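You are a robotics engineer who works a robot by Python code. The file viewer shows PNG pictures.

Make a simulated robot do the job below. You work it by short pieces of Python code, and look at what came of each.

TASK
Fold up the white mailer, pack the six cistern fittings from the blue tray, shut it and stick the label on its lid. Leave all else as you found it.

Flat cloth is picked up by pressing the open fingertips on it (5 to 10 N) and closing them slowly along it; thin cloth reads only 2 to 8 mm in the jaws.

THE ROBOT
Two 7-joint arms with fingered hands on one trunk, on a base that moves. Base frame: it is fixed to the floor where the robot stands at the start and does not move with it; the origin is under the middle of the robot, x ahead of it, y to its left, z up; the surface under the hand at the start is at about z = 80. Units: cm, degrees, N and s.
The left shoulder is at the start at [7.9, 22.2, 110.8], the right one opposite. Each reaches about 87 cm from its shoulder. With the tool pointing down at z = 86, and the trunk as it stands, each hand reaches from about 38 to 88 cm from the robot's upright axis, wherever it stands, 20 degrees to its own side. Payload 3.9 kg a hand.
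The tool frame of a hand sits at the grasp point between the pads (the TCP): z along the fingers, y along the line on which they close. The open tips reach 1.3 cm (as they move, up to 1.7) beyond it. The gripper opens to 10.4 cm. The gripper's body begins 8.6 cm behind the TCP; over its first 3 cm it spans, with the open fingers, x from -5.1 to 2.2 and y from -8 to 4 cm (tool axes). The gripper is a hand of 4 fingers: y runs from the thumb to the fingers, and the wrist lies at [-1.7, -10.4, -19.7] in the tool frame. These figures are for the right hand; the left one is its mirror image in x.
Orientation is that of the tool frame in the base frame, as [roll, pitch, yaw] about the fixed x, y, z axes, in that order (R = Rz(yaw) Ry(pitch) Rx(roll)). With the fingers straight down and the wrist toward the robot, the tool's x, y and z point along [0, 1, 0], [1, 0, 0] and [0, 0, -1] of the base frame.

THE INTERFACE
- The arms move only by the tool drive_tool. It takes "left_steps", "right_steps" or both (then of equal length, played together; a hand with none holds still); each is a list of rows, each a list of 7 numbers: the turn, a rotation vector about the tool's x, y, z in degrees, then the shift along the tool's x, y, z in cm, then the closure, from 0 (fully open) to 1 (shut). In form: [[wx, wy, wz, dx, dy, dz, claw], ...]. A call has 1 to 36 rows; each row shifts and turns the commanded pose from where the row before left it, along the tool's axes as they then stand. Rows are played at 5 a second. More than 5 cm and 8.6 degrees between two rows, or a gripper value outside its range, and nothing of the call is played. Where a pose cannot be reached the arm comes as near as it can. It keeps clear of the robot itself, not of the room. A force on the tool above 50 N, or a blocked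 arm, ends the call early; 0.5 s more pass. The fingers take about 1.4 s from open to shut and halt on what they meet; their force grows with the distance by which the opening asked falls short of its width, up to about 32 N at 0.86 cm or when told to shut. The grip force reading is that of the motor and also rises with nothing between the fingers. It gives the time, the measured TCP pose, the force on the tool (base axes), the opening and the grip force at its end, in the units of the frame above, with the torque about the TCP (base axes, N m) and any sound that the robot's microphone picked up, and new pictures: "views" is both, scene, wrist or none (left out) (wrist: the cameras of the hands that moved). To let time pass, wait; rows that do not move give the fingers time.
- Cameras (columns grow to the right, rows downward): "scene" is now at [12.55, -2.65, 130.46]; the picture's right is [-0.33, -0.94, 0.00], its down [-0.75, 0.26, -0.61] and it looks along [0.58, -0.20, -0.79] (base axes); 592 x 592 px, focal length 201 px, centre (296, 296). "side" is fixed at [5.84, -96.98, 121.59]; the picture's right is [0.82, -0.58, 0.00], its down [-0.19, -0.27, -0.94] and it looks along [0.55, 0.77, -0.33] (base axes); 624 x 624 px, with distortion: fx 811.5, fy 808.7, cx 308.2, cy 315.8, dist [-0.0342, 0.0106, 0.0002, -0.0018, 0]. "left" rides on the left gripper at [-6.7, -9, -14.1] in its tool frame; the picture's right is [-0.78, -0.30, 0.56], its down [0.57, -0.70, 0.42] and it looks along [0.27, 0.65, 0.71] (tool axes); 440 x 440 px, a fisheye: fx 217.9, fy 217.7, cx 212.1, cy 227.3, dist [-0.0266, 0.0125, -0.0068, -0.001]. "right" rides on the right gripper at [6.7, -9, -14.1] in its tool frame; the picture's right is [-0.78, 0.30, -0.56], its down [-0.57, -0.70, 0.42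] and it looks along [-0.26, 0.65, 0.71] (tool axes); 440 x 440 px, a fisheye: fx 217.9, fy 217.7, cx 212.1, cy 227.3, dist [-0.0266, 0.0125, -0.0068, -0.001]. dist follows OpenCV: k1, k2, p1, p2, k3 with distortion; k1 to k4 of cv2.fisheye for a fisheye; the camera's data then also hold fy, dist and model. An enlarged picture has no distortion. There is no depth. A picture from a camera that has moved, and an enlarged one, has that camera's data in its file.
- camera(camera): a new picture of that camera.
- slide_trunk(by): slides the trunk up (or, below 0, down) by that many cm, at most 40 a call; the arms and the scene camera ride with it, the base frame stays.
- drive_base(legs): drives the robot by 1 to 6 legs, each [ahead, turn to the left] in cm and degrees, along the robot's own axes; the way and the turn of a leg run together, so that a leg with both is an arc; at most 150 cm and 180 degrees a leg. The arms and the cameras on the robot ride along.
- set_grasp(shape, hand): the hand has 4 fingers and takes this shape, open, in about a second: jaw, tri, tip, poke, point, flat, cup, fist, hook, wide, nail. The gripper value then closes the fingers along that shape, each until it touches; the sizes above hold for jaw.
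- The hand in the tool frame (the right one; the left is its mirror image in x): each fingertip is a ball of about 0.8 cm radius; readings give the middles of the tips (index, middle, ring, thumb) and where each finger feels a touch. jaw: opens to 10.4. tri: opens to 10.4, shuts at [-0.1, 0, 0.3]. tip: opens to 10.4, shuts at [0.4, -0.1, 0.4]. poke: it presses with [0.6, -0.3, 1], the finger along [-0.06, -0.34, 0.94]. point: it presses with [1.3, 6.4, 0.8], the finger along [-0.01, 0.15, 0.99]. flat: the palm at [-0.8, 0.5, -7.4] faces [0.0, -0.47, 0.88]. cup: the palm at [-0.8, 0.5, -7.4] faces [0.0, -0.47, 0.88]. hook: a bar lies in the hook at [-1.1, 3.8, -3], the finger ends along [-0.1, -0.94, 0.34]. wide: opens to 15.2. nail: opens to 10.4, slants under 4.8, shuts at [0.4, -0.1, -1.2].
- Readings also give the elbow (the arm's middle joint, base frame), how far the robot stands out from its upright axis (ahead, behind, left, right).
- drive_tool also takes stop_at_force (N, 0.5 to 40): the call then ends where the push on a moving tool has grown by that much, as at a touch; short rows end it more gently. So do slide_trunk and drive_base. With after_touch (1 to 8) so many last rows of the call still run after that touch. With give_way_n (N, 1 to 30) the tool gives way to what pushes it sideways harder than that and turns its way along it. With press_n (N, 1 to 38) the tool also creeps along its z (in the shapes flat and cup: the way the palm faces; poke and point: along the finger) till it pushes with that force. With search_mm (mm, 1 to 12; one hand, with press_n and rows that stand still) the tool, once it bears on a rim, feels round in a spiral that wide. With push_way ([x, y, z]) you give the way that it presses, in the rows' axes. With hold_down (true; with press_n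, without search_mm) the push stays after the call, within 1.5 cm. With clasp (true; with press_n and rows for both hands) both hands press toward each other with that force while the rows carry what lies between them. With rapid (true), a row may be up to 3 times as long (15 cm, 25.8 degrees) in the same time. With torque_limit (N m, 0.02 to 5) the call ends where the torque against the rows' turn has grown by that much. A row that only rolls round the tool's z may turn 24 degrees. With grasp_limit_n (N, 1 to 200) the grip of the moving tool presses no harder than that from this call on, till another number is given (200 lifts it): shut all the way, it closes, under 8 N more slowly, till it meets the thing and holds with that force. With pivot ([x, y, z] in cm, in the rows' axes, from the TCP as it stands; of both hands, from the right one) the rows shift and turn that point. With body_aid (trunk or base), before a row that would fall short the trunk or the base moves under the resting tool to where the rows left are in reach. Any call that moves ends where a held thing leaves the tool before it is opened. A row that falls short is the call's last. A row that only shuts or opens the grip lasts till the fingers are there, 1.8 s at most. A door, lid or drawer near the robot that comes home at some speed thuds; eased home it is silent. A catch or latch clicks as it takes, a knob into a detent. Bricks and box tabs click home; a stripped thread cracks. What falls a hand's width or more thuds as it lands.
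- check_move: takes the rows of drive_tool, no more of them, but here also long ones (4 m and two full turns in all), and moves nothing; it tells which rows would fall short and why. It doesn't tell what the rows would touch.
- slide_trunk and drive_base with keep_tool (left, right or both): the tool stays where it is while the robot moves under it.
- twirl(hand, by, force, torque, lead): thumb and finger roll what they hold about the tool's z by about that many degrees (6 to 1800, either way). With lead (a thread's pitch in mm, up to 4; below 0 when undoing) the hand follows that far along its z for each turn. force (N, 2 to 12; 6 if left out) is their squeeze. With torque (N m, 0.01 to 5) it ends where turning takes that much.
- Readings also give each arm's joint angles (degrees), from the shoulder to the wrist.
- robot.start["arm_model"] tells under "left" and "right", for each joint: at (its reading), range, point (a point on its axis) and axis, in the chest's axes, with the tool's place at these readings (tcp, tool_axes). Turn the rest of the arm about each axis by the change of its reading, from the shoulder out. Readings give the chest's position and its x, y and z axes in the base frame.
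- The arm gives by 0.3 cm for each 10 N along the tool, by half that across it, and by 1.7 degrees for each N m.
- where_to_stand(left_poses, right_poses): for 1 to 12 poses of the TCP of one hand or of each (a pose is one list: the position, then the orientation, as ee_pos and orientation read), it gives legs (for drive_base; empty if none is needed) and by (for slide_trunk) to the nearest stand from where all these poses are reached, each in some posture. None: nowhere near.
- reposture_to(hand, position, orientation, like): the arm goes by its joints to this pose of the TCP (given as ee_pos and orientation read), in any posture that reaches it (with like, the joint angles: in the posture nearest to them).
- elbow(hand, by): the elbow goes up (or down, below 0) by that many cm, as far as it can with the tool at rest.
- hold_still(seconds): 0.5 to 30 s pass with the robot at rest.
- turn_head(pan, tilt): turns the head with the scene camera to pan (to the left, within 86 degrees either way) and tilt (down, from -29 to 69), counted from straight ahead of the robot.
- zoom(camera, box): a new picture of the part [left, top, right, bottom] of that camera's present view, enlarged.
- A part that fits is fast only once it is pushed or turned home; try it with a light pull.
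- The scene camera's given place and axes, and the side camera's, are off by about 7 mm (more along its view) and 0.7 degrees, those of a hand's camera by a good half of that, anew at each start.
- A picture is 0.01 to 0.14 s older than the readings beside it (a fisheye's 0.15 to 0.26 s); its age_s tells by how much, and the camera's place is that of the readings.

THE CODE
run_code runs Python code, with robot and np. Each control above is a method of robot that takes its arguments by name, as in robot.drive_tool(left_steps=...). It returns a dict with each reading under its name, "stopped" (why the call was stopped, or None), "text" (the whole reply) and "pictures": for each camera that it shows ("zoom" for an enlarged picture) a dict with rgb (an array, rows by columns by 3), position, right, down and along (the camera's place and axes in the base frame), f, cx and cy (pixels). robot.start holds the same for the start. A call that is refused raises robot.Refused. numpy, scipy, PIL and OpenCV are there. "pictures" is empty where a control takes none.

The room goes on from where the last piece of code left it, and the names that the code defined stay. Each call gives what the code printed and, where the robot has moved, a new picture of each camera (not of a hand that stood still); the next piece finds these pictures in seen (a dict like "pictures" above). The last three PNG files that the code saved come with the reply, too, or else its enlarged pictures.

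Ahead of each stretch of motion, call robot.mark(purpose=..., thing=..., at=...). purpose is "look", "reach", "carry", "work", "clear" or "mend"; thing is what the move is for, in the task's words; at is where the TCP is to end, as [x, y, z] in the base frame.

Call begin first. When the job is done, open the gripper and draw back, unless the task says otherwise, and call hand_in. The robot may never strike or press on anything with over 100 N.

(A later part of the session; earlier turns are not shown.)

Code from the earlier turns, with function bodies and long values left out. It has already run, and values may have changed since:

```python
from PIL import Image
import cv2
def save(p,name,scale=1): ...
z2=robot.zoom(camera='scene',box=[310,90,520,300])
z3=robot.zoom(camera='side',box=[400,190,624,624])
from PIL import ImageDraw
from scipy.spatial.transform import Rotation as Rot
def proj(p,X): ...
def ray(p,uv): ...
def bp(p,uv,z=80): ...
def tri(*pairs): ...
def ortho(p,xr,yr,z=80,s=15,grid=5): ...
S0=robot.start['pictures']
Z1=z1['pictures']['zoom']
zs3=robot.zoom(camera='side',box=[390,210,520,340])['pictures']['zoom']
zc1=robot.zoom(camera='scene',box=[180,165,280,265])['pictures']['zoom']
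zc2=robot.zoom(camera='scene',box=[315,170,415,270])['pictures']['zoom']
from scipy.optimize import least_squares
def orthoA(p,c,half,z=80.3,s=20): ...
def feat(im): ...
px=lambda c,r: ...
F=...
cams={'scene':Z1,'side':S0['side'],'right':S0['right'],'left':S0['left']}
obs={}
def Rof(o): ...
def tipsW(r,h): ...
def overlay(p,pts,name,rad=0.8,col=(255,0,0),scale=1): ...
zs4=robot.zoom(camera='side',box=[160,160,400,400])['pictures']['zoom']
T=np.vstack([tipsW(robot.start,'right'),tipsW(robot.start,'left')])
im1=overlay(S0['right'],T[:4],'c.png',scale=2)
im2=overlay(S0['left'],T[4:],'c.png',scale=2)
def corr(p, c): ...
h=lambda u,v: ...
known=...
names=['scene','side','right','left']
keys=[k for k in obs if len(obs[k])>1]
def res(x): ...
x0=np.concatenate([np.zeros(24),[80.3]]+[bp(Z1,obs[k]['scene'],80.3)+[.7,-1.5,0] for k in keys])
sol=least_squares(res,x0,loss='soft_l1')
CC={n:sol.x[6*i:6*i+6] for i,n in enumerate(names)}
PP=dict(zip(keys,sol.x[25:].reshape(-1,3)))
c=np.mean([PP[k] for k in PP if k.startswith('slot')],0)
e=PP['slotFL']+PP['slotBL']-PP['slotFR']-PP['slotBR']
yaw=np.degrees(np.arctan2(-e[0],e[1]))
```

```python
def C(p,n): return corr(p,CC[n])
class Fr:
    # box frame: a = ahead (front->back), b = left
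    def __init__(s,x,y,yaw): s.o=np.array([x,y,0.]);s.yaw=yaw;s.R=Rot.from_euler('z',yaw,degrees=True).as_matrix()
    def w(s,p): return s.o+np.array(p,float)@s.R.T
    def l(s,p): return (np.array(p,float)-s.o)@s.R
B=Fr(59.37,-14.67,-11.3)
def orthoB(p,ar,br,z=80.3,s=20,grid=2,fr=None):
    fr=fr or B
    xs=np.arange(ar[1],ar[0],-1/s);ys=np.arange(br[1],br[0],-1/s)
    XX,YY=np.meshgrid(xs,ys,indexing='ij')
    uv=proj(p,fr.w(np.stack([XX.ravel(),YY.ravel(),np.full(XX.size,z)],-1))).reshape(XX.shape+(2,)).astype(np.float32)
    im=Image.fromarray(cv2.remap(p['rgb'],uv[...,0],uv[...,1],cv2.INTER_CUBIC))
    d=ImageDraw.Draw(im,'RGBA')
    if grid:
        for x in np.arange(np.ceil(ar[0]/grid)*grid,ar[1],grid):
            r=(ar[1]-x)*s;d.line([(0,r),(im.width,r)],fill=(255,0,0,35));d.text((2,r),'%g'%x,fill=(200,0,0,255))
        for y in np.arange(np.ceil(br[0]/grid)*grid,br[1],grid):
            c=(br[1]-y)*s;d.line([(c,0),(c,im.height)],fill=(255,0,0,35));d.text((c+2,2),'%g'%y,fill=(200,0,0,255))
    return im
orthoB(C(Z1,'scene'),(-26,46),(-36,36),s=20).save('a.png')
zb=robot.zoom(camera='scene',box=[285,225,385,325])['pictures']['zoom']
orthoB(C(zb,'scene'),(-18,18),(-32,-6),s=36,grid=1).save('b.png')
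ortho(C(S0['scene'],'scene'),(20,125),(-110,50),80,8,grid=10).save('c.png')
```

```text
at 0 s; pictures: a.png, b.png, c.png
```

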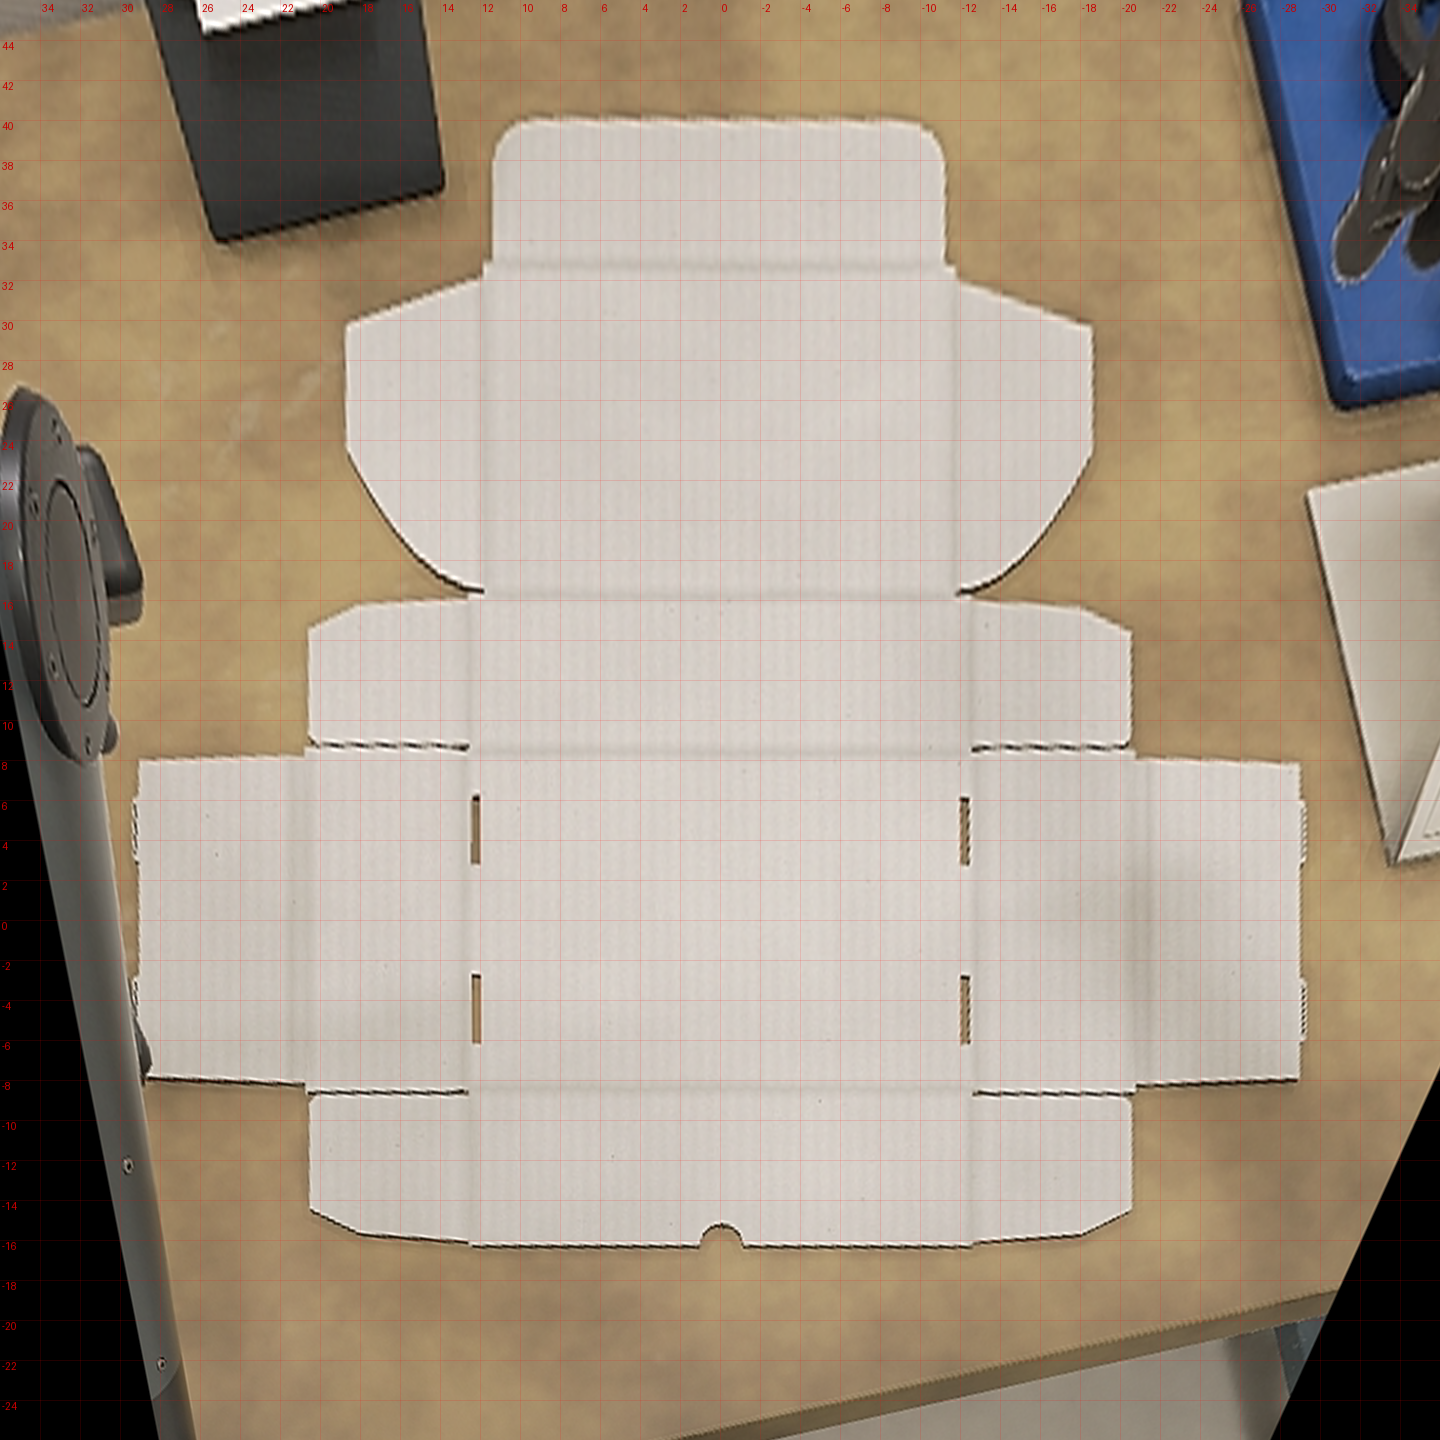

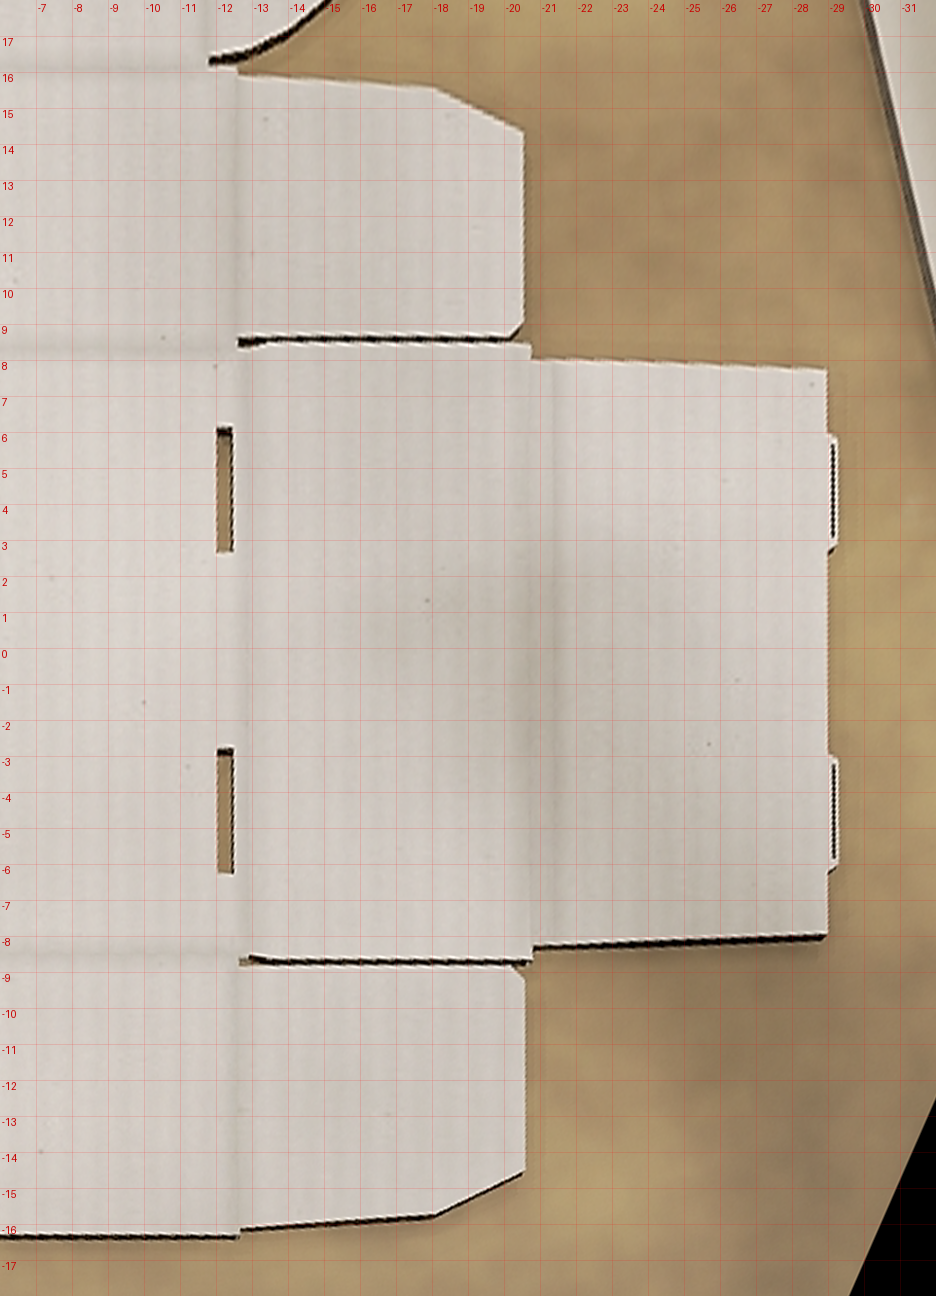

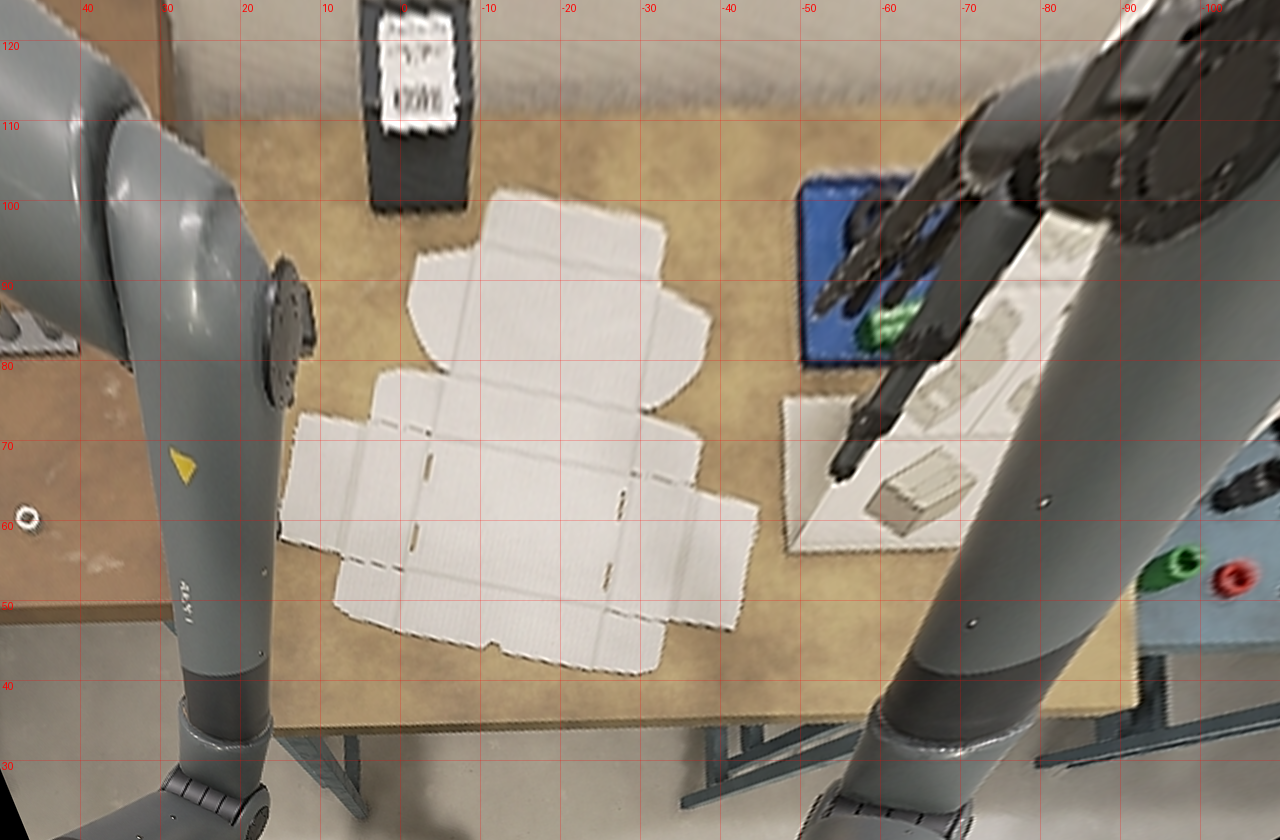

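```python
za=robot.zoom(camera='side',box=[220,215,300,295])['pictures']['zoom']
zb_=robot.zoom(camera='right',box=[150,290,230,370])['pictures']['zoom']
zc_=robot.zoom(camera='side',box=[320,200,400,280])['pictures']['zoom']
```

```text
at 0 s; pictures: 013_zoom.png, 014_zoom.png, 015_zoom.png
```

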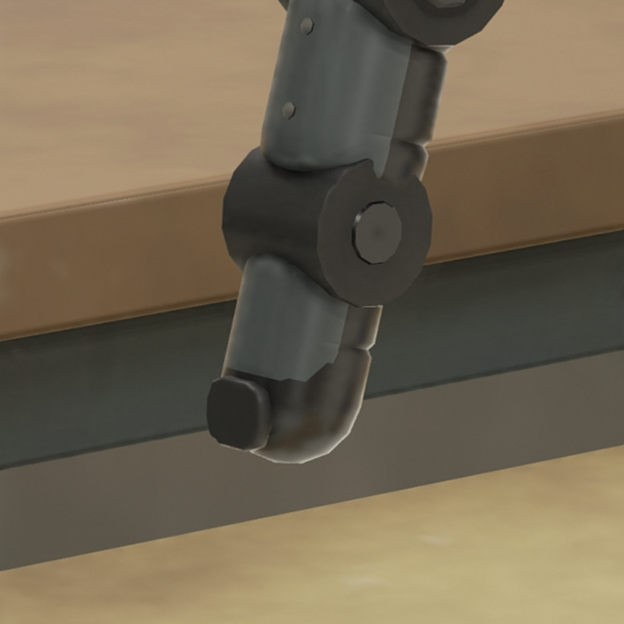

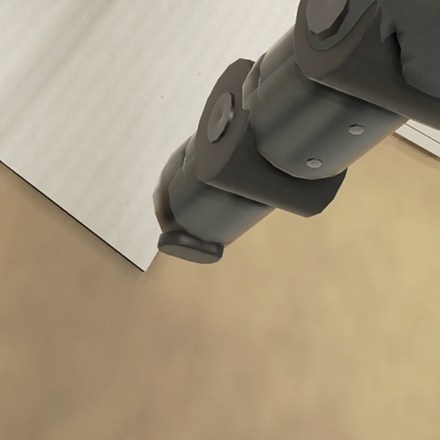

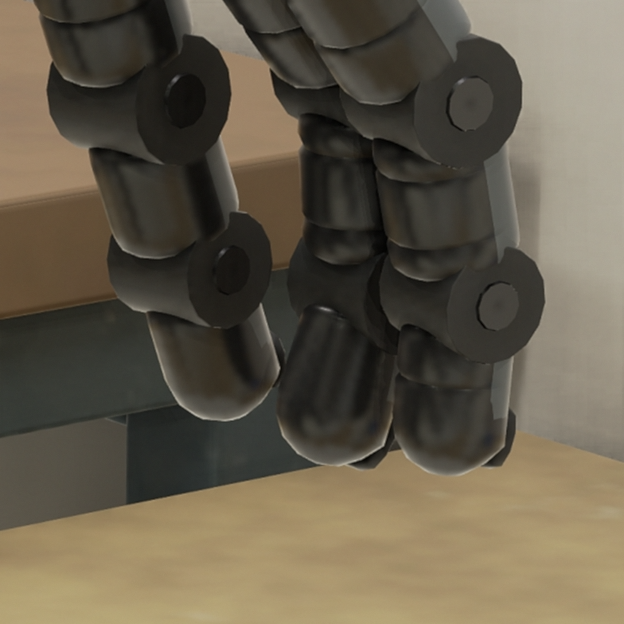

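```python
AM=robot.start['arm_model']
def fk(hand,q,full=False):
    m=AM[hand];R=np.eye(3);t=np.zeros(3);pts=[];axs=[]
    for i in range(7):
        a=np.array(m['axis'][i]);p=np.array(m['point'][i])
        pts.append(R@p+t);axs.append(R@a)
        Ri=Rot.from_rotvec(a/np.linalg.norm(a)*np.radians(q[i]-m['at'][i])).as_matrix()
        t=t+R@(p-Ri@p);R=R@Ri
    P=R@np.array(m['tcp'])+t;Rt=R@np.array(m['tool_axes']).T
    return (P,Rt,np.array(pts),np.array(axs)) if full else (P,Rt)
def ik(hand,P,R,chest=(0,0,110.5),head=0,q0=None,tries=6,margin=3):
    Rc=Rot.from_euler('z',head,degrees=True).as_matrix()
    Pl=Rc.T@(np.array(P)-np.array(chest));Rl=Rc.T@R
    rg=np.array(AM[hand]['range']);lo=rg[:,0]+margin;hi=rg[:,1]-margin
    best=None;rs=np.random.RandomState(0)
    nom=np.array([25,30,0,100,0,-60,0.]) if q0 is None else np.array(q0,float)
    for k in range(tries):
        q=np.clip(nom+(rs.randn(7)*35 if k else 0),lo+.01,hi-.01)
        def f(q):
            p,r=fk(hand,q);return np.concatenate([p-Pl,Rot.from_matrix(r@Rl.T).as_rotvec()*30,(q-nom)*0.002])
        s=least_squares(f,q,bounds=(lo,hi),max_nfev=60)
        e=np.linalg.norm(s.fun[:6])
        if best is None or e<best[0]-0.02:best=(e,s.x)
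        if e<0.1:break
    _,_,pts,_=fk(hand,best[1],True)
    return best[0],best[1],pts@Rc.T+np.array(chest)
def toolR(z,y):
    z=np.array(z,float);z/=np.linalg.norm(z);y=np.array(y,float);y=y-z*(y@z);y/=np.linalg.norm(y)
    return np.array([np.cross(y,z),y,z]).T
def TR(az,tilt=0,roll=0):
    # y axis heading az (deg, world), tilt>0: fingers (z) lean toward +y; roll about tool y
    R=Rot.from_euler('z',az,degrees=True).as_matrix()@np.array([[0,1,0],[1,0,0],[0,0,-1.]])
    return R@Rot.from_euler('x',-tilt,degrees=True).as_matrix()@Rot.from_euler('y',roll,degrees=True).as_matrix()
print(TR(0,30))
sc=C(S0['scene'],'scene');sd=C(S0['side'],'side');Z2=C(z2['pictures']['zoom'],'scene');Z3=C(z3['pictures']['zoom'],'side')
print('card top left',tri((Z2,(168,212)),(Z3,(531,20))))
print('card bottom left',tri((Z2,(173,483)),(Z3,(356,427))))
print('brown corner',tri((C(S0['left'],'left'),(190,384)),(sd,(60,282))))
print('table front left',bp(C(S0['left'],'left'),(242,434)),bp(sd,(6,332)))
ZS3=C(zs3,'side');ZC1=C(zc1,'scene')
for n,a,b in [('lab FL',(212,287),(70,208)),('lab FR',(327,265),(224,254)),('lab BL',(190,206),(297,159)),('lab BR',(295,189),(457,200)),('disp FRb',(367,331),(331,458)),('disp FLb',(207,363),(91,379)),('disp BRt',(318,170),(551,205))]:
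    print(n,tri((ZC1,a),(ZS3,b)))
```

```text
[[ 0.    0.87  0.5 ]
 [ 1.    0.    0.  ]
 [ 0.    0.5  -0.87]]
card top left (array([ 70.52, -47.94, 106.5 ]), [0.12, 0.12])
card bottom left (array([ 55.75, -48.24,  80.1 ]), [0.01, 0.01])
brown corner (array([43.64, 23.1 , 85.75]), [0.33, 0.33])
table front left [33.86 22.03 80.  ] [34.   21.72 80.  ]
lab FL (array([94.48,  1.21, 87.39]), [0.0, 0.0])
lab FR (array([94.5 , -6.52, 87.47]), [0.04, 0.04])
lab BL (array([105.85,   1.52,  87.52]), [0.06, 0.06])
lab BR (array([106.15,  -6.05,  87.46]), [0.0, 0.0])
disp FRb (array([98.22, -8.38, 80.02]), [0.02, 0.02])
disp FLb (array([97.89,  3.46, 79.99]), [0.04, 0.04])
disp BRt (array([108.7 ,  -8.13,  87.36]), [0.03, 0.03])
at 0 s; pictures: none, as the robot has not moved
```

```python
def poseB(a,b,z,az,tilt=0,roll=0,pt=(0,0,0),fr=None):
    fr=fr or B
    R=TR(fr.yaw+az,tilt,roll);return fr.w([a,b,z])-R@np.array(pt,float),R
tests=[('right','front nail',poseB(-17,-8,81,0,20,pt=(0,-3,-.5))),('right','front nail45',poseB(-17,-8,81,0,45,pt=(0,-3,-.5))),
('right','front over',poseB(-4,-8,85,0,30,pt=(0,-6,0))),
('right','side nail',poseB(-2,-30,81,90,20,pt=(0,-3,-.5))),('right','side pinch',poseB(0,-12.5,84,90,0)),('right','side top',poseB(0,-12.5,96,90,0)),
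('left','hold side',poseB(3,4,81.5,-90,0)),('left','hold 45',poseB(0,4,81.5,-45,10)),('left','side nail',poseB(-2,30,81,-90,20,pt=(0,-3,-.5))),('left','side pinch',poseB(0,12.5,84,-90,0)),
('right','wing',poseB(32,-14,81,0,0,pt=(0.5,3,-.5))),('right','wing up',poseB(5,-14,103,0,0,pt=(0.5,3,-.5)))]
for (dx,head,dz) in [(0,-11.3,0),(0,-11.3,10),(0,-11.3,20),(10,-11.3,10),(10,-11.3,20)]:
    print('---',dx,head,dz)
    ch=np.array([dx*np.cos(np.radians(head)),dx*np.sin(np.radians(head)),110.5+dz])
    for hd,n,(P,R) in tests:
        e,q,pts=ik(hd,P,R,ch,head,tries=3);print(hd,n,round(e,1),q.round(0),'elb',pts[3].round(0),'wr',pts[5].round(0))
```

```text
--- 0 -11.3 0
right front nail 0.0 [-14.  10. -37. 131. -31. -66.  34.] elb [ -3. -25.  82.] wr [ 28. -18.  96.]
right front nail45 0.0 [-21.  26. -40. 125. -68. -42.  77.] elb [ -8. -32.  85.] wr [ 22. -17.  89.]
right front over 0.0 [ 10.   2. -23. 112. -24. -60.  29.] elb [ 10. -24.  82.] wr [ 40. -21. 100.]
right side nail 0.0 [  38.   28.   16.   65.   77. -112.  -81.] elb [ 21. -39.  93.] wr [ 51. -57.  96.]
right side pinch 0.0 [  41.   17.   -3.   82.   59. -106.  -61.] elb [ 24. -33.  92.] wr [ 57. -38. 104.]
right side top 0.0 [  51.   25.   -4.   85.   72. -112.  -49.] elb [ 26. -36.  97.] wr [ 57. -38. 116.]
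left hold side 0.0 [ 51.   4.  -9.  65.  50. -94. -59.] elb [35. 13. 94.] wr [ 67.  -1. 101.]
left hold 45 0.0 [ 26.   9. -23. 101.  29. -72.  -9.] elb [27. 20. 86.] wr [54.  2. 99.]
left side nail 0.0 [  35.   24.   11.   74.   78. -107.  -75.] elb [33. 27. 91.] wr [68. 28. 96.]
left side pinch 0.0 [  42.   13.   -7.   82.   57. -103.  -57.] elb [34. 19. 92.] wr [ 66.   7. 104.]
right wing 6.4 [ 81.  18. -97.  21.  89. -34.  30.] elb [ 33. -28. 107.] wr [ 67. -33. 100.]
right wing up 0.0 [  49.    9.   -3.  102.    7. -112.   18.] elb [ 27. -29.  94.] wr [ 48. -29. 122.]
--- 0 -11.3 10
right front nail 0.0 [-22.   5. -33. 117. -37. -46.  37.] elb [ -7. -22.  93.] wr [ 28. -18.  96.]
right front nail45 0.0 [-13.  34. -46. 108. -81. -46. 105.] elb [ -5. -36.  96.] wr [ 22. -17.  89.]
right front over 0.0 [  2.  -4. -21. 101. -32. -42.  31.] elb [  7. -21.  92.] wr [ 40. -21. 100.]
right side nail 0.0 [  40.   26.   14.   46.   70. -105.  -98.] elb [ 22. -38. 104.] wr [ 51. -57.  96.]
right side pinch 0.0 [ 37.  15.  -5.  73.  55. -96. -71.] elb [ 22. -32. 100.] wr [ 57. -38. 104.]
right side top 0.0 [  43.   18.   -3.   83.   61. -108.  -59.] elb [ 24. -33. 103.] wr [ 57. -38. 116.]
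left hold side 0.0 [ 49.   1. -10.  51.  48. -83. -69.] elb [ 34.  12. 104.] wr [ 67.  -1. 101.]
left hold 45 0.0 [ 20.   8. -25.  91.  28. -59. -15.] elb [25. 20. 94.] wr [54.  2. 99.]
left side nail 0.0 [  35.   20.   12.   58.   69. -102.  -90.] elb [ 33.  25. 101.] wr [68. 28. 96.]
left side pinch 0.0 [ 38.  11.  -9.  73.  53. -93. -66.] elb [ 32.  19. 100.] wr [ 66.   7. 104.]
right wing 8.7 [  74.   15. -108.   21.   89.  -24.   40.] elb [ 32. -27. 113.] wr [ 65. -33. 101.]
right wing up 0.0 [  36.    8.   -7.  103.    4. -100.   18.] elb [ 22. -28.  99.] wr [ 48. -29. 122.]
--- 0 -11.3 20
right front nail 0.0 [-29. -16. -20.  98. -42. -22.  24.] elb [ -5. -12. 105.] wr [ 28. -18.  96.]
right front nail45 0.0 [ -7.  31. -51.  87. -93. -49. 125.] elb [ -2. -36. 105.] wr [ 22. -17.  89.]
right front over 0.0 [ -2. -20.  -6.  84. -41. -19.  23.] elb [  7. -14. 103.] wr [ 40. -21. 100.]
right side nail 2.3 [  47.   29.  -11.   21.   90.  -89. -115.] elb [ 24. -38. 116.] wr [ 49. -56.  98.]
right side pinch 0.0 [ 38.  11.  -5.  55.  52. -85. -83.] elb [ 23. -30. 110.] wr [ 57. -38. 104.]
right side top 0.0 [ 37.  15.  -5.  75.  56. -99. -68.] elb [ 22. -32. 110.] wr [ 57. -38. 116.]
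left hold side 0.9 [ 61.   4. -45.  21.  89. -60. -83.] elb [ 37.  10. 118.] wr [ 66.  -1. 102.]
left hold 45 0.0 [ 20.   5. -26.  75.  30. -45. -23.] elb [ 24.  19. 104.] wr [54.  2. 99.]
left side nail 0.9 [  48.   25.  -12.   21.   89.  -86. -112.] elb [ 37.  24. 116.] wr [67. 28. 97.]
left side pinch 0.0 [ 39.   6.  -8.  55.  50. -82. -79.] elb [ 32.  17. 110.] wr [ 66.   7. 104.]
right wing 12.2 [  69.   12. -129.   21.   89.  -13.   59.] elb [ 30. -27. 119.] wr [ 62. -32. 104.]
right wing up 0.0 [ 25.   7. -11. 100.   1. -87.  19.] elb [ 17. -28. 106.] wr [ 48. -29. 122.]
--- 10 -11.3 10
right front nail 0.0 [-40.  14. -41. 127. -52. -41.  50.] elb [ -6. -25.  97.] wr [ 28. -18.  96.]
right front nail45 0.0 [-25.  41. -51. 116. -93. -53. 112.] elb [ -2. -39.  99.] wr [ 22. -17.  89.]
right front over 0.0 [-16.   2. -31. 117. -40. -42.  36.] elb [  7. -23.  92.] wr [ 40. -21. 100.]
right side nail 0.0 [  15.   25.   15.   83.   80. -108.  -85.] elb [ 20. -39.  96.] wr [ 51. -57.  96.]
right side pinch 0.0 [ 17.  22. -11. 103.  61. -97. -60.] elb [ 22. -37.  96.] wr [ 57. -38. 104.]
right side top 0.0 [  26.   23.   -4.  111.   68. -109.  -47.] elb [ 26. -38.  98.] wr [ 57. -38. 116.]
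left hold side 0.0 [ 27.   9. -23.  88.  51. -87. -54.] elb [37. 17. 96.] wr [ 67.  -1. 101.]
left hold 45 0.0 [  6.  16. -34. 112.  21. -59.  -5.] elb [28. 24. 93.] wr [54.  2. 99.]
left side nail 0.0 [  13.   17.   14.   90.   74. -107.  -81.] elb [32. 25. 95.] wr [68. 28. 96.]
left side pinch 0.0 [ 19.  19. -17. 103.  58. -94. -54.] elb [35. 24. 95.] wr [ 66.   7. 104.]
right wing 0.2 [ 70.  15. -88.  21.  77. -32.  32.] elb [ 41. -29. 111.] wr [ 74. -34. 100.]
right wing up 0.0 [  23.    6.  -12.  125.   -0. -110.   19.] elb [ 26. -29.  95.] wr [ 48. -29. 122.]
--- 10 -11.3 20
right front nail 0.0 [-33.  19. -39. 107. -66. -33.  77.] elb [ -4. -29. 106.] wr [ 28. -18.  96.]
right front nail45 0.0 [ -20.   35.  -53.   95. -102.  -55.  128.] elb [  1. -38. 107.] wr [ 22. -17.  89.]
right front over 0.0 [-25. -20. -18. 101. -42. -17.  20.] elb [  7. -13. 105.] wr [ 40. -21. 100.]
right side nail 0.0 [  20.   19.   17.   62.   68. -103. -103.] elb [ 23. -37. 106.] wr [ 51. -57.  96.]
right side pinch 0.0 [ 15.  18. -14.  89.  57. -87. -71.] elb [ 21. -35. 105.] wr [ 57. -38. 104.]
right side top 0.0 [ 18.  22. -10. 104.  62. -99. -57.] elb [ 23. -37. 106.] wr [ 57. -38. 116.]
left hold side 0.0 [ 26.   4. -22.  72.  48. -77. -66.] elb [ 36.  15. 106.] wr [ 67.  -1. 101.]
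left hold 45 0.0 [  4.  14. -36.  96.  21. -45. -11.] elb [ 26.  23. 102.] wr [54.  2. 99.]
left side nail 0.0 [ 15.  17.  10.  71.  70. -98. -96.] elb [ 34.  25. 105.] wr [68. 28. 96.]
left side pinch 0.0 [ 17.  15. -19.  89.  54. -84. -66.] elb [ 34.  22. 104.] wr [ 66.   7. 104.]
right wing 3.9 [  66.   12. -119.   21.   88.  -17.   50.] elb [ 40. -29. 118.] wr [ 70. -34. 101.]
right wing up 0.0 [  9.   7. -16. 122.  -3. -93.  20.] elb [ 19. -29. 103.] wr [ 48. -29. 122.]
at 0 s; pictures: none, as the robot has not moved
```

```python
from scipy.spatial.transform import Slerp
ST={'r':robot.start};CMD={};CL={'left':0.,'right':0.}
def meas(h): r=ST['r'];return np.array(r[h+'_ee_pos'],float),Rof(r[h+'_orientation'])
def sync(*hs):
    for h in hs or ('left','right'): CMD[h]=meas(h)
def rep(r,hs=('left','right'),fr=None):
    fr=fr or B
    ST['r']={**ST['r'],**r}
    print('t',r.get('time_s'),'stopped:',r.get('stopped'))
    for h in hs:
        if h+'_ee_pos' not in r: continue
        print(' ',h,'B',fr.l(r[h+'_ee_pos']),'ori',r[h+'_orientation'],'F(B)',np.array(r[h+'_force'])@fr.R,'w',r[h+'_grip_width'],'gf',r[h+'_finger_force'],'q',np.round(r[h+'_joint angles']).astype(int))
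    known_=set(robot.start.keys())
    for k in r:
        if k not in known_: print('  *',k,r[k])
    return r
def rows_from(h,seq):
    P,R=CMD[h];rows=[]
    for P2,R2,c in seq:
        w=np.degrees(Rot.from_matrix(R.T@R2).as_rotvec());d=R.T@(P2-P)
        rows.append([*map(float,w),*map(float,d),float(np.clip(c,0,1))]);P,R=P2,R2
    return rows
def nsteps(A,Bp,v,w):
    return max(np.linalg.norm(Bp[0]-A[0])/v,np.degrees(Rot.from_matrix(A[1].T@Bp[1]).magnitude())/w)
def dense(h,wps,v=3,w=7,n=None,smooth=False):
    # wps: list of (P,R[,closure]); returns evenly timed poses
    W=[(CMD[h][0],CMD[h][1],CL[h])]
    for x in wps: W.append((np.array(x[0],float),x[1],x[2] if len(x)>2 else W[-1][2]))
    t=np.concatenate([[0],np.cumsum([max(nsteps(W[i],W[i+1],v,w),abs(W[i+1][2]-W[i][2])*6,1e-3) for i in range(len(W)-1)])])
    n=n or int(np.ceil(t[-1]));ts=np.linspace(0,t[-1],n+1)[1:]
    Ps=np.array([x[0] for x in W])
    if smooth and len(W)>2:
        from scipy.interpolate import PchipInterpolator
        Pi=PchipInterpolator(t,Ps)(ts)
    else: Pi=np.stack([np.interp(ts,t,Ps[:,k]) for k in range(3)],1)
    Ri=Slerp(t,Rot.from_matrix([x[1] for x in W]))(np.minimum(ts,t[-1])).as_matrix();ci=np.interp(ts,t,[x[2] for x in W])
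    return list(zip(Pi,Ri,ci))
def plan(left=None,right=None,v=3,w=7,smooth=False,still=0):
    W={h:x for h,x in(('left',left),('right',right)) if x}
    n=max(len(dense(h,x,v,w)) for h,x in W.items())
    out={h:dense(h,x,v,w,n,smooth) for h,x in W.items()}
    for h in out: out[h]+= [out[h][-1]]*still
    return out
def check(seqs):
    r=robot.check_move(**{h+'_steps':rows_from(h,s) for h,s in seqs.items()});print('check:',r['text']);return r
def play(seqs,quiet=False,**kw):
    n=len(next(iter(seqs.values())));k=int(np.ceil(n/36));m=int(np.ceil(n/k))
    for i in range(0,n,m):
        part={h:s[i:i+m] for h,s in seqs.items()}
        r=robot.drive_tool(**{h+'_steps':rows_from(h,s) for h,s in part.items()},**kw)
        rep(r,tuple(seqs))
        for h,s in part.items():
            CL[h]=float(s[-1][2]);CMD[h]=(s[-1][0],s[-1][1])
            e=meas(h)[0]-s[-1][0];ea=np.degrees(Rot.from_matrix(meas(h)[1].T@s[-1][1]).magnitude())
            print('   ',h,'off by',e@B.R,round(ea,1),'deg')
            if r['stopped'] or 'press_n' in kw or 'give_way_n' in kw or np.linalg.norm(e)>1.2: sync(h)
        if r['stopped']: break
    return r
def go(left=None,right=None,v=3,w=7,smooth=False,still=0,**kw): return play(plan(left,right,v,w,smooth,still),**kw)
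def mark(p,t,at): robot.mark(purpose=p,thing=t,at=[round(float(x),1) for x in at])
P,R=poseB(-18.5,-8,84,0,20,pt=(0,-3,-.5))
mark('reach','white mailer',P)
rep(robot.slide_trunk(by=10))
r=rep(robot.drive_base(legs=[[2,-11.3]]));print(r['text'])
r=rep(robot.set_grasp(shape='nail',hand='right'));print(r['right_fingertips'])
sync()
```

```text
t 1.8 stopped: None
  left B [-12.29  22.95 104.5 ] ori [-180.0, 0.0, 90.1] F(B) [0.2  0.55 0.3 ] w 10.38 gf 0.2 q [  27   -1  -20  124   -8 -114   24]
  right B [ -5.06 -20.45 111.28] ori [-179.8, -0.1, 90.1] F(B) [ 0.45 -0.22  1.  ] w 10.35 gf 0.0 q [  20   48   12  131   50 -108   28]
t 3.3 stopped: None
  left B [ -7.27  13.16 104.49] ori [-179.9, -0.2, 78.8] F(B) [ 0.12 -0.59 -0.5 ] w 10.38 gf 0.1 q [  27   -1  -20  124   -8 -114   23]
  right B [ -8.74 -30.74 111.37] ori [-180.0, 0.0, 78.9] F(B) [ 0.39  0.59 -1.  ] w 10.35 gf 0.1 q [  20   48   12  131   50 -108   28]
time_s: 3.3
left_ee_pos: [54.82, -0.34, 104.49]
left_orientation: [-179.9, -0.2, 78.8]
left_force: [0.0, -0.6, -0.5]
left_torque: [0.01, 0.02, -0.02]
left_grip_width: 10.38
left_finger_force: 0.1
left_shape: jaw
left_fingertips: [[-1.32, 5.91, 0.26], [1.13, 6.05, 0.41], [3.49, 5.99, -0.03], [-0.08, -6.01, 0.08]]
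left_joint angles: [26.9, -0.9, -20.0, 123.5, -8.3, -114.3, 23.4]
left_elbow: [27.91, 14.38, 95.92]
right_ee_pos: [44.78, -43.1, 111.37]
right_orientation: [-180.0, 0.0, 78.9]
right_force: [0.5, 0.5, -1.0]
right_torque: [0.02, 0.0, 0.0]
right_grip_width: 10.35
right_finger_force: 0.1
right_shape: jaw
right_fingertips: [[1.2, 5.83, 0.35], [-1.14, 6.03, 0.44], [-3.53, 6.02, -0.07], [-0.02, -5.99, 0.1]]
right_joint angles: [19.7, 48.2, 11.5, 130.9, 49.7, -108.0, 28.2]
right_elbow: [11.97, -46.61, 104.11]
trunk travel left (down, up): [-65.8, 28.2]
robot x, y, heading: [2.21, -0.53, -11.4]
stands out: [59.6, 24.3, 28.6, 51.5]
chest position: [2.1, -0.29, 120.57]
chest axes: [[0.9807, -0.1954, -0.0004], [0.1954, 0.9807, 0.0006], [0.0002, -0.0007, 1.0]]
head pan, tilt: [-19.3, 52.3]
t 4.2 stopped: None
  left B [ -7.29  13.19 104.51] ori [-179.9, -0.1, 78.8] F(B) [ 0.82 -0.55 -0.4 ] w 10.38 gf 0.1 q [  27   -1  -20  124   -8 -114   23]
  right B [ -8.78 -30.71 111.41] ori [180.0, 0.1, 78.8] F(B) [ 0.08 -1.41  0.3 ] w 9.84 gf 0.1 q [  20   48   12  131   50 -108   28]
[[1.17, 5.86, 0.33], [-1.09, -0.3, -4.39], [-3.03, -0.69, -4.78], [-0.02, -5.99, 0.1]]
at 4 s; pictures: scene, right, left, side
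```

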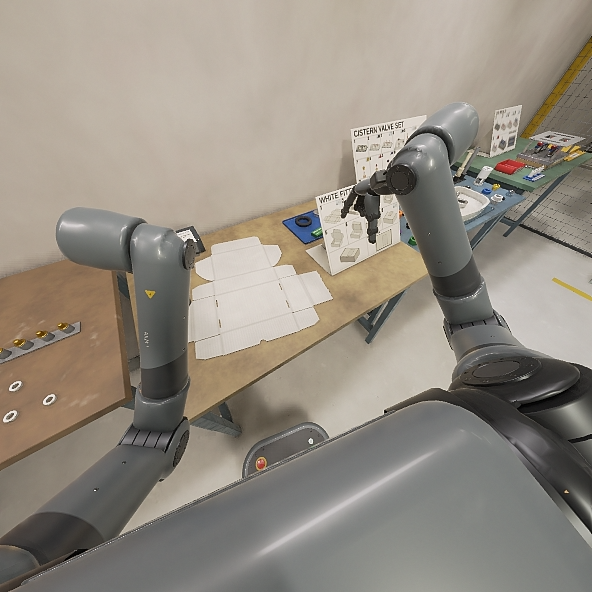

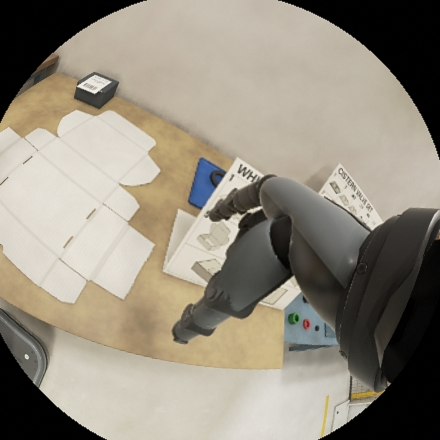

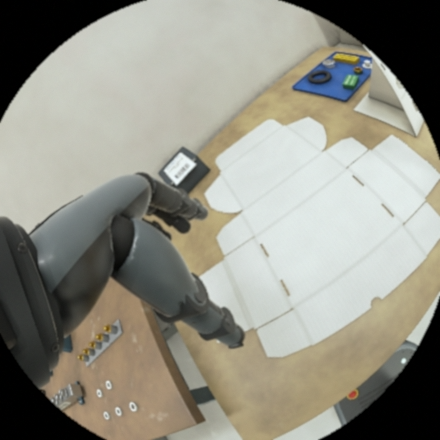

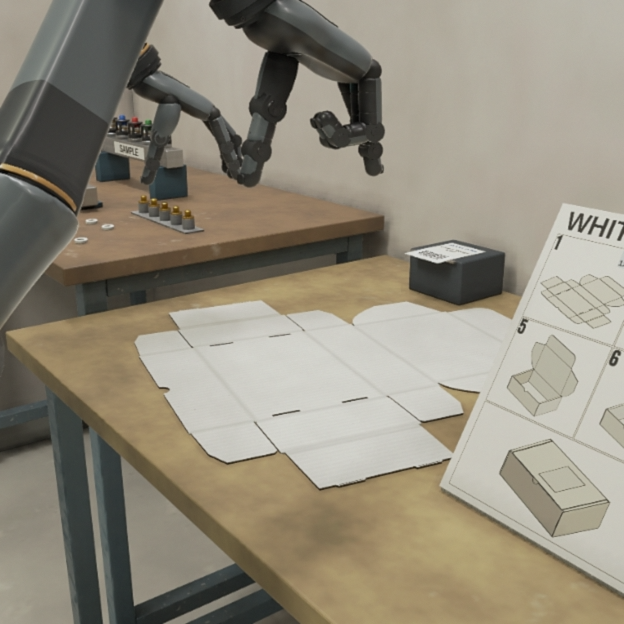

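```python
PL,RL=poseB(3,6,84,-65,0)
PR,RR=poseB(-19,-7,84.5,0,15,pt=(0,-2.8,-.5))
s=plan(left=[(PL,RL,0.5)],right=[(B.w([-18,-15,96]),TR(B.yaw,8),0.3),(PR,RR,0.62)],v=3,smooth=True)
check(s)
mark('reach','white mailer',PR)
r=play(s);print(r['right_fingertips'],r['left_fingertips'])
zc=robot.zoom(camera='scene',box=[300,165,420,285])['pictures']['zoom']
def zoomat(cam,X,half):
    p=robot.camera(camera=cam)['pictures'][cam];u,v=proj(C(p,cam),X)[0];n=p['rgb'].shape[0]
    u=np.clip(u,half,n-half);v=np.clip(v,half,n-half)
    return C(robot.zoom(camera=cam,box=[int(u-half),int(v-half),int(u+half),int(v+half)])['pictures']['zoom'],cam)
zn=zoomat('side',PR,55);zr=zoomat('right',PR,60)
for n,z in zip('abc',(zc,zn,zr)): save(z,n+'.png',2)
```

```text
check: right hand would fall short: row 3, 4, 5, 6, 9, 10, 11 (row 3: joint 4, 6 at its end (1 is at the shoulder); short by 1.1 cm and 0.0 degrees; another posture of the arm reaches the last pose; with body_aid the robot looks for a place from which the rows are in reach)
left fingertips at the last pose, as now bent (base frame): [[63.8, -15.3, 83.7], [66.0, -14.9, 83.6], [68.4, -14.3, 84.0], [62.1, -3.5, 83.8]]
right fingertips at the last pose, as now bent (base frame): [[48.0, -18.2, 85.9], [40.6, -19.1, 88.9], [39.7, -20.8, 89.1], [36.5, -17.1, 83.0]]
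t 5.7 stopped: None
  left B [-4.93 11.6  99.68] ori [-180.0, -0.1, 63.7] F(B) [-0.12 -0.43  0.6 ] w 9.4 gf 0.0 q [  24   11  -23  121   10 -102   22]
  right B [-13.27 -25.37 106.83] ori [177.4, 0.3, 78.5] F(B) [-0.65 -0.84 -0.2 ] w 9.42 gf 0.0 q [  14   25    6  144   25 -115   21]
  * right hand out of reach, approached as far as the arm can row 3 (row 3: joint 4, 6 at its end (1 is at the shoulder); short by 1.1 cm and 0.0 degrees)
  * left joints allow a turn about the tool's z of [220.0, -50.0]
  * right joints allow a turn about the tool's z of [0.0, -230.0]
    left off by [-7.93  5.6  15.68] 50.0 deg
    right off by [  2.9  -18.37  22.09] 12.4 deg
[[1.13, 4.98, 0.59], [-1.09, -0.42, -4.55], [-3.05, -0.72, -5.41], [0.03, -5.4, 0.22]] [[-1.14, 5.37, 0.43], [1.12, 5.38, 0.38], [3.37, 5.36, -0.08], [0.01, -5.35, 0.24]]
at 6 s; pictures: scene, right, left, side, a.png, b.png, c.png
```

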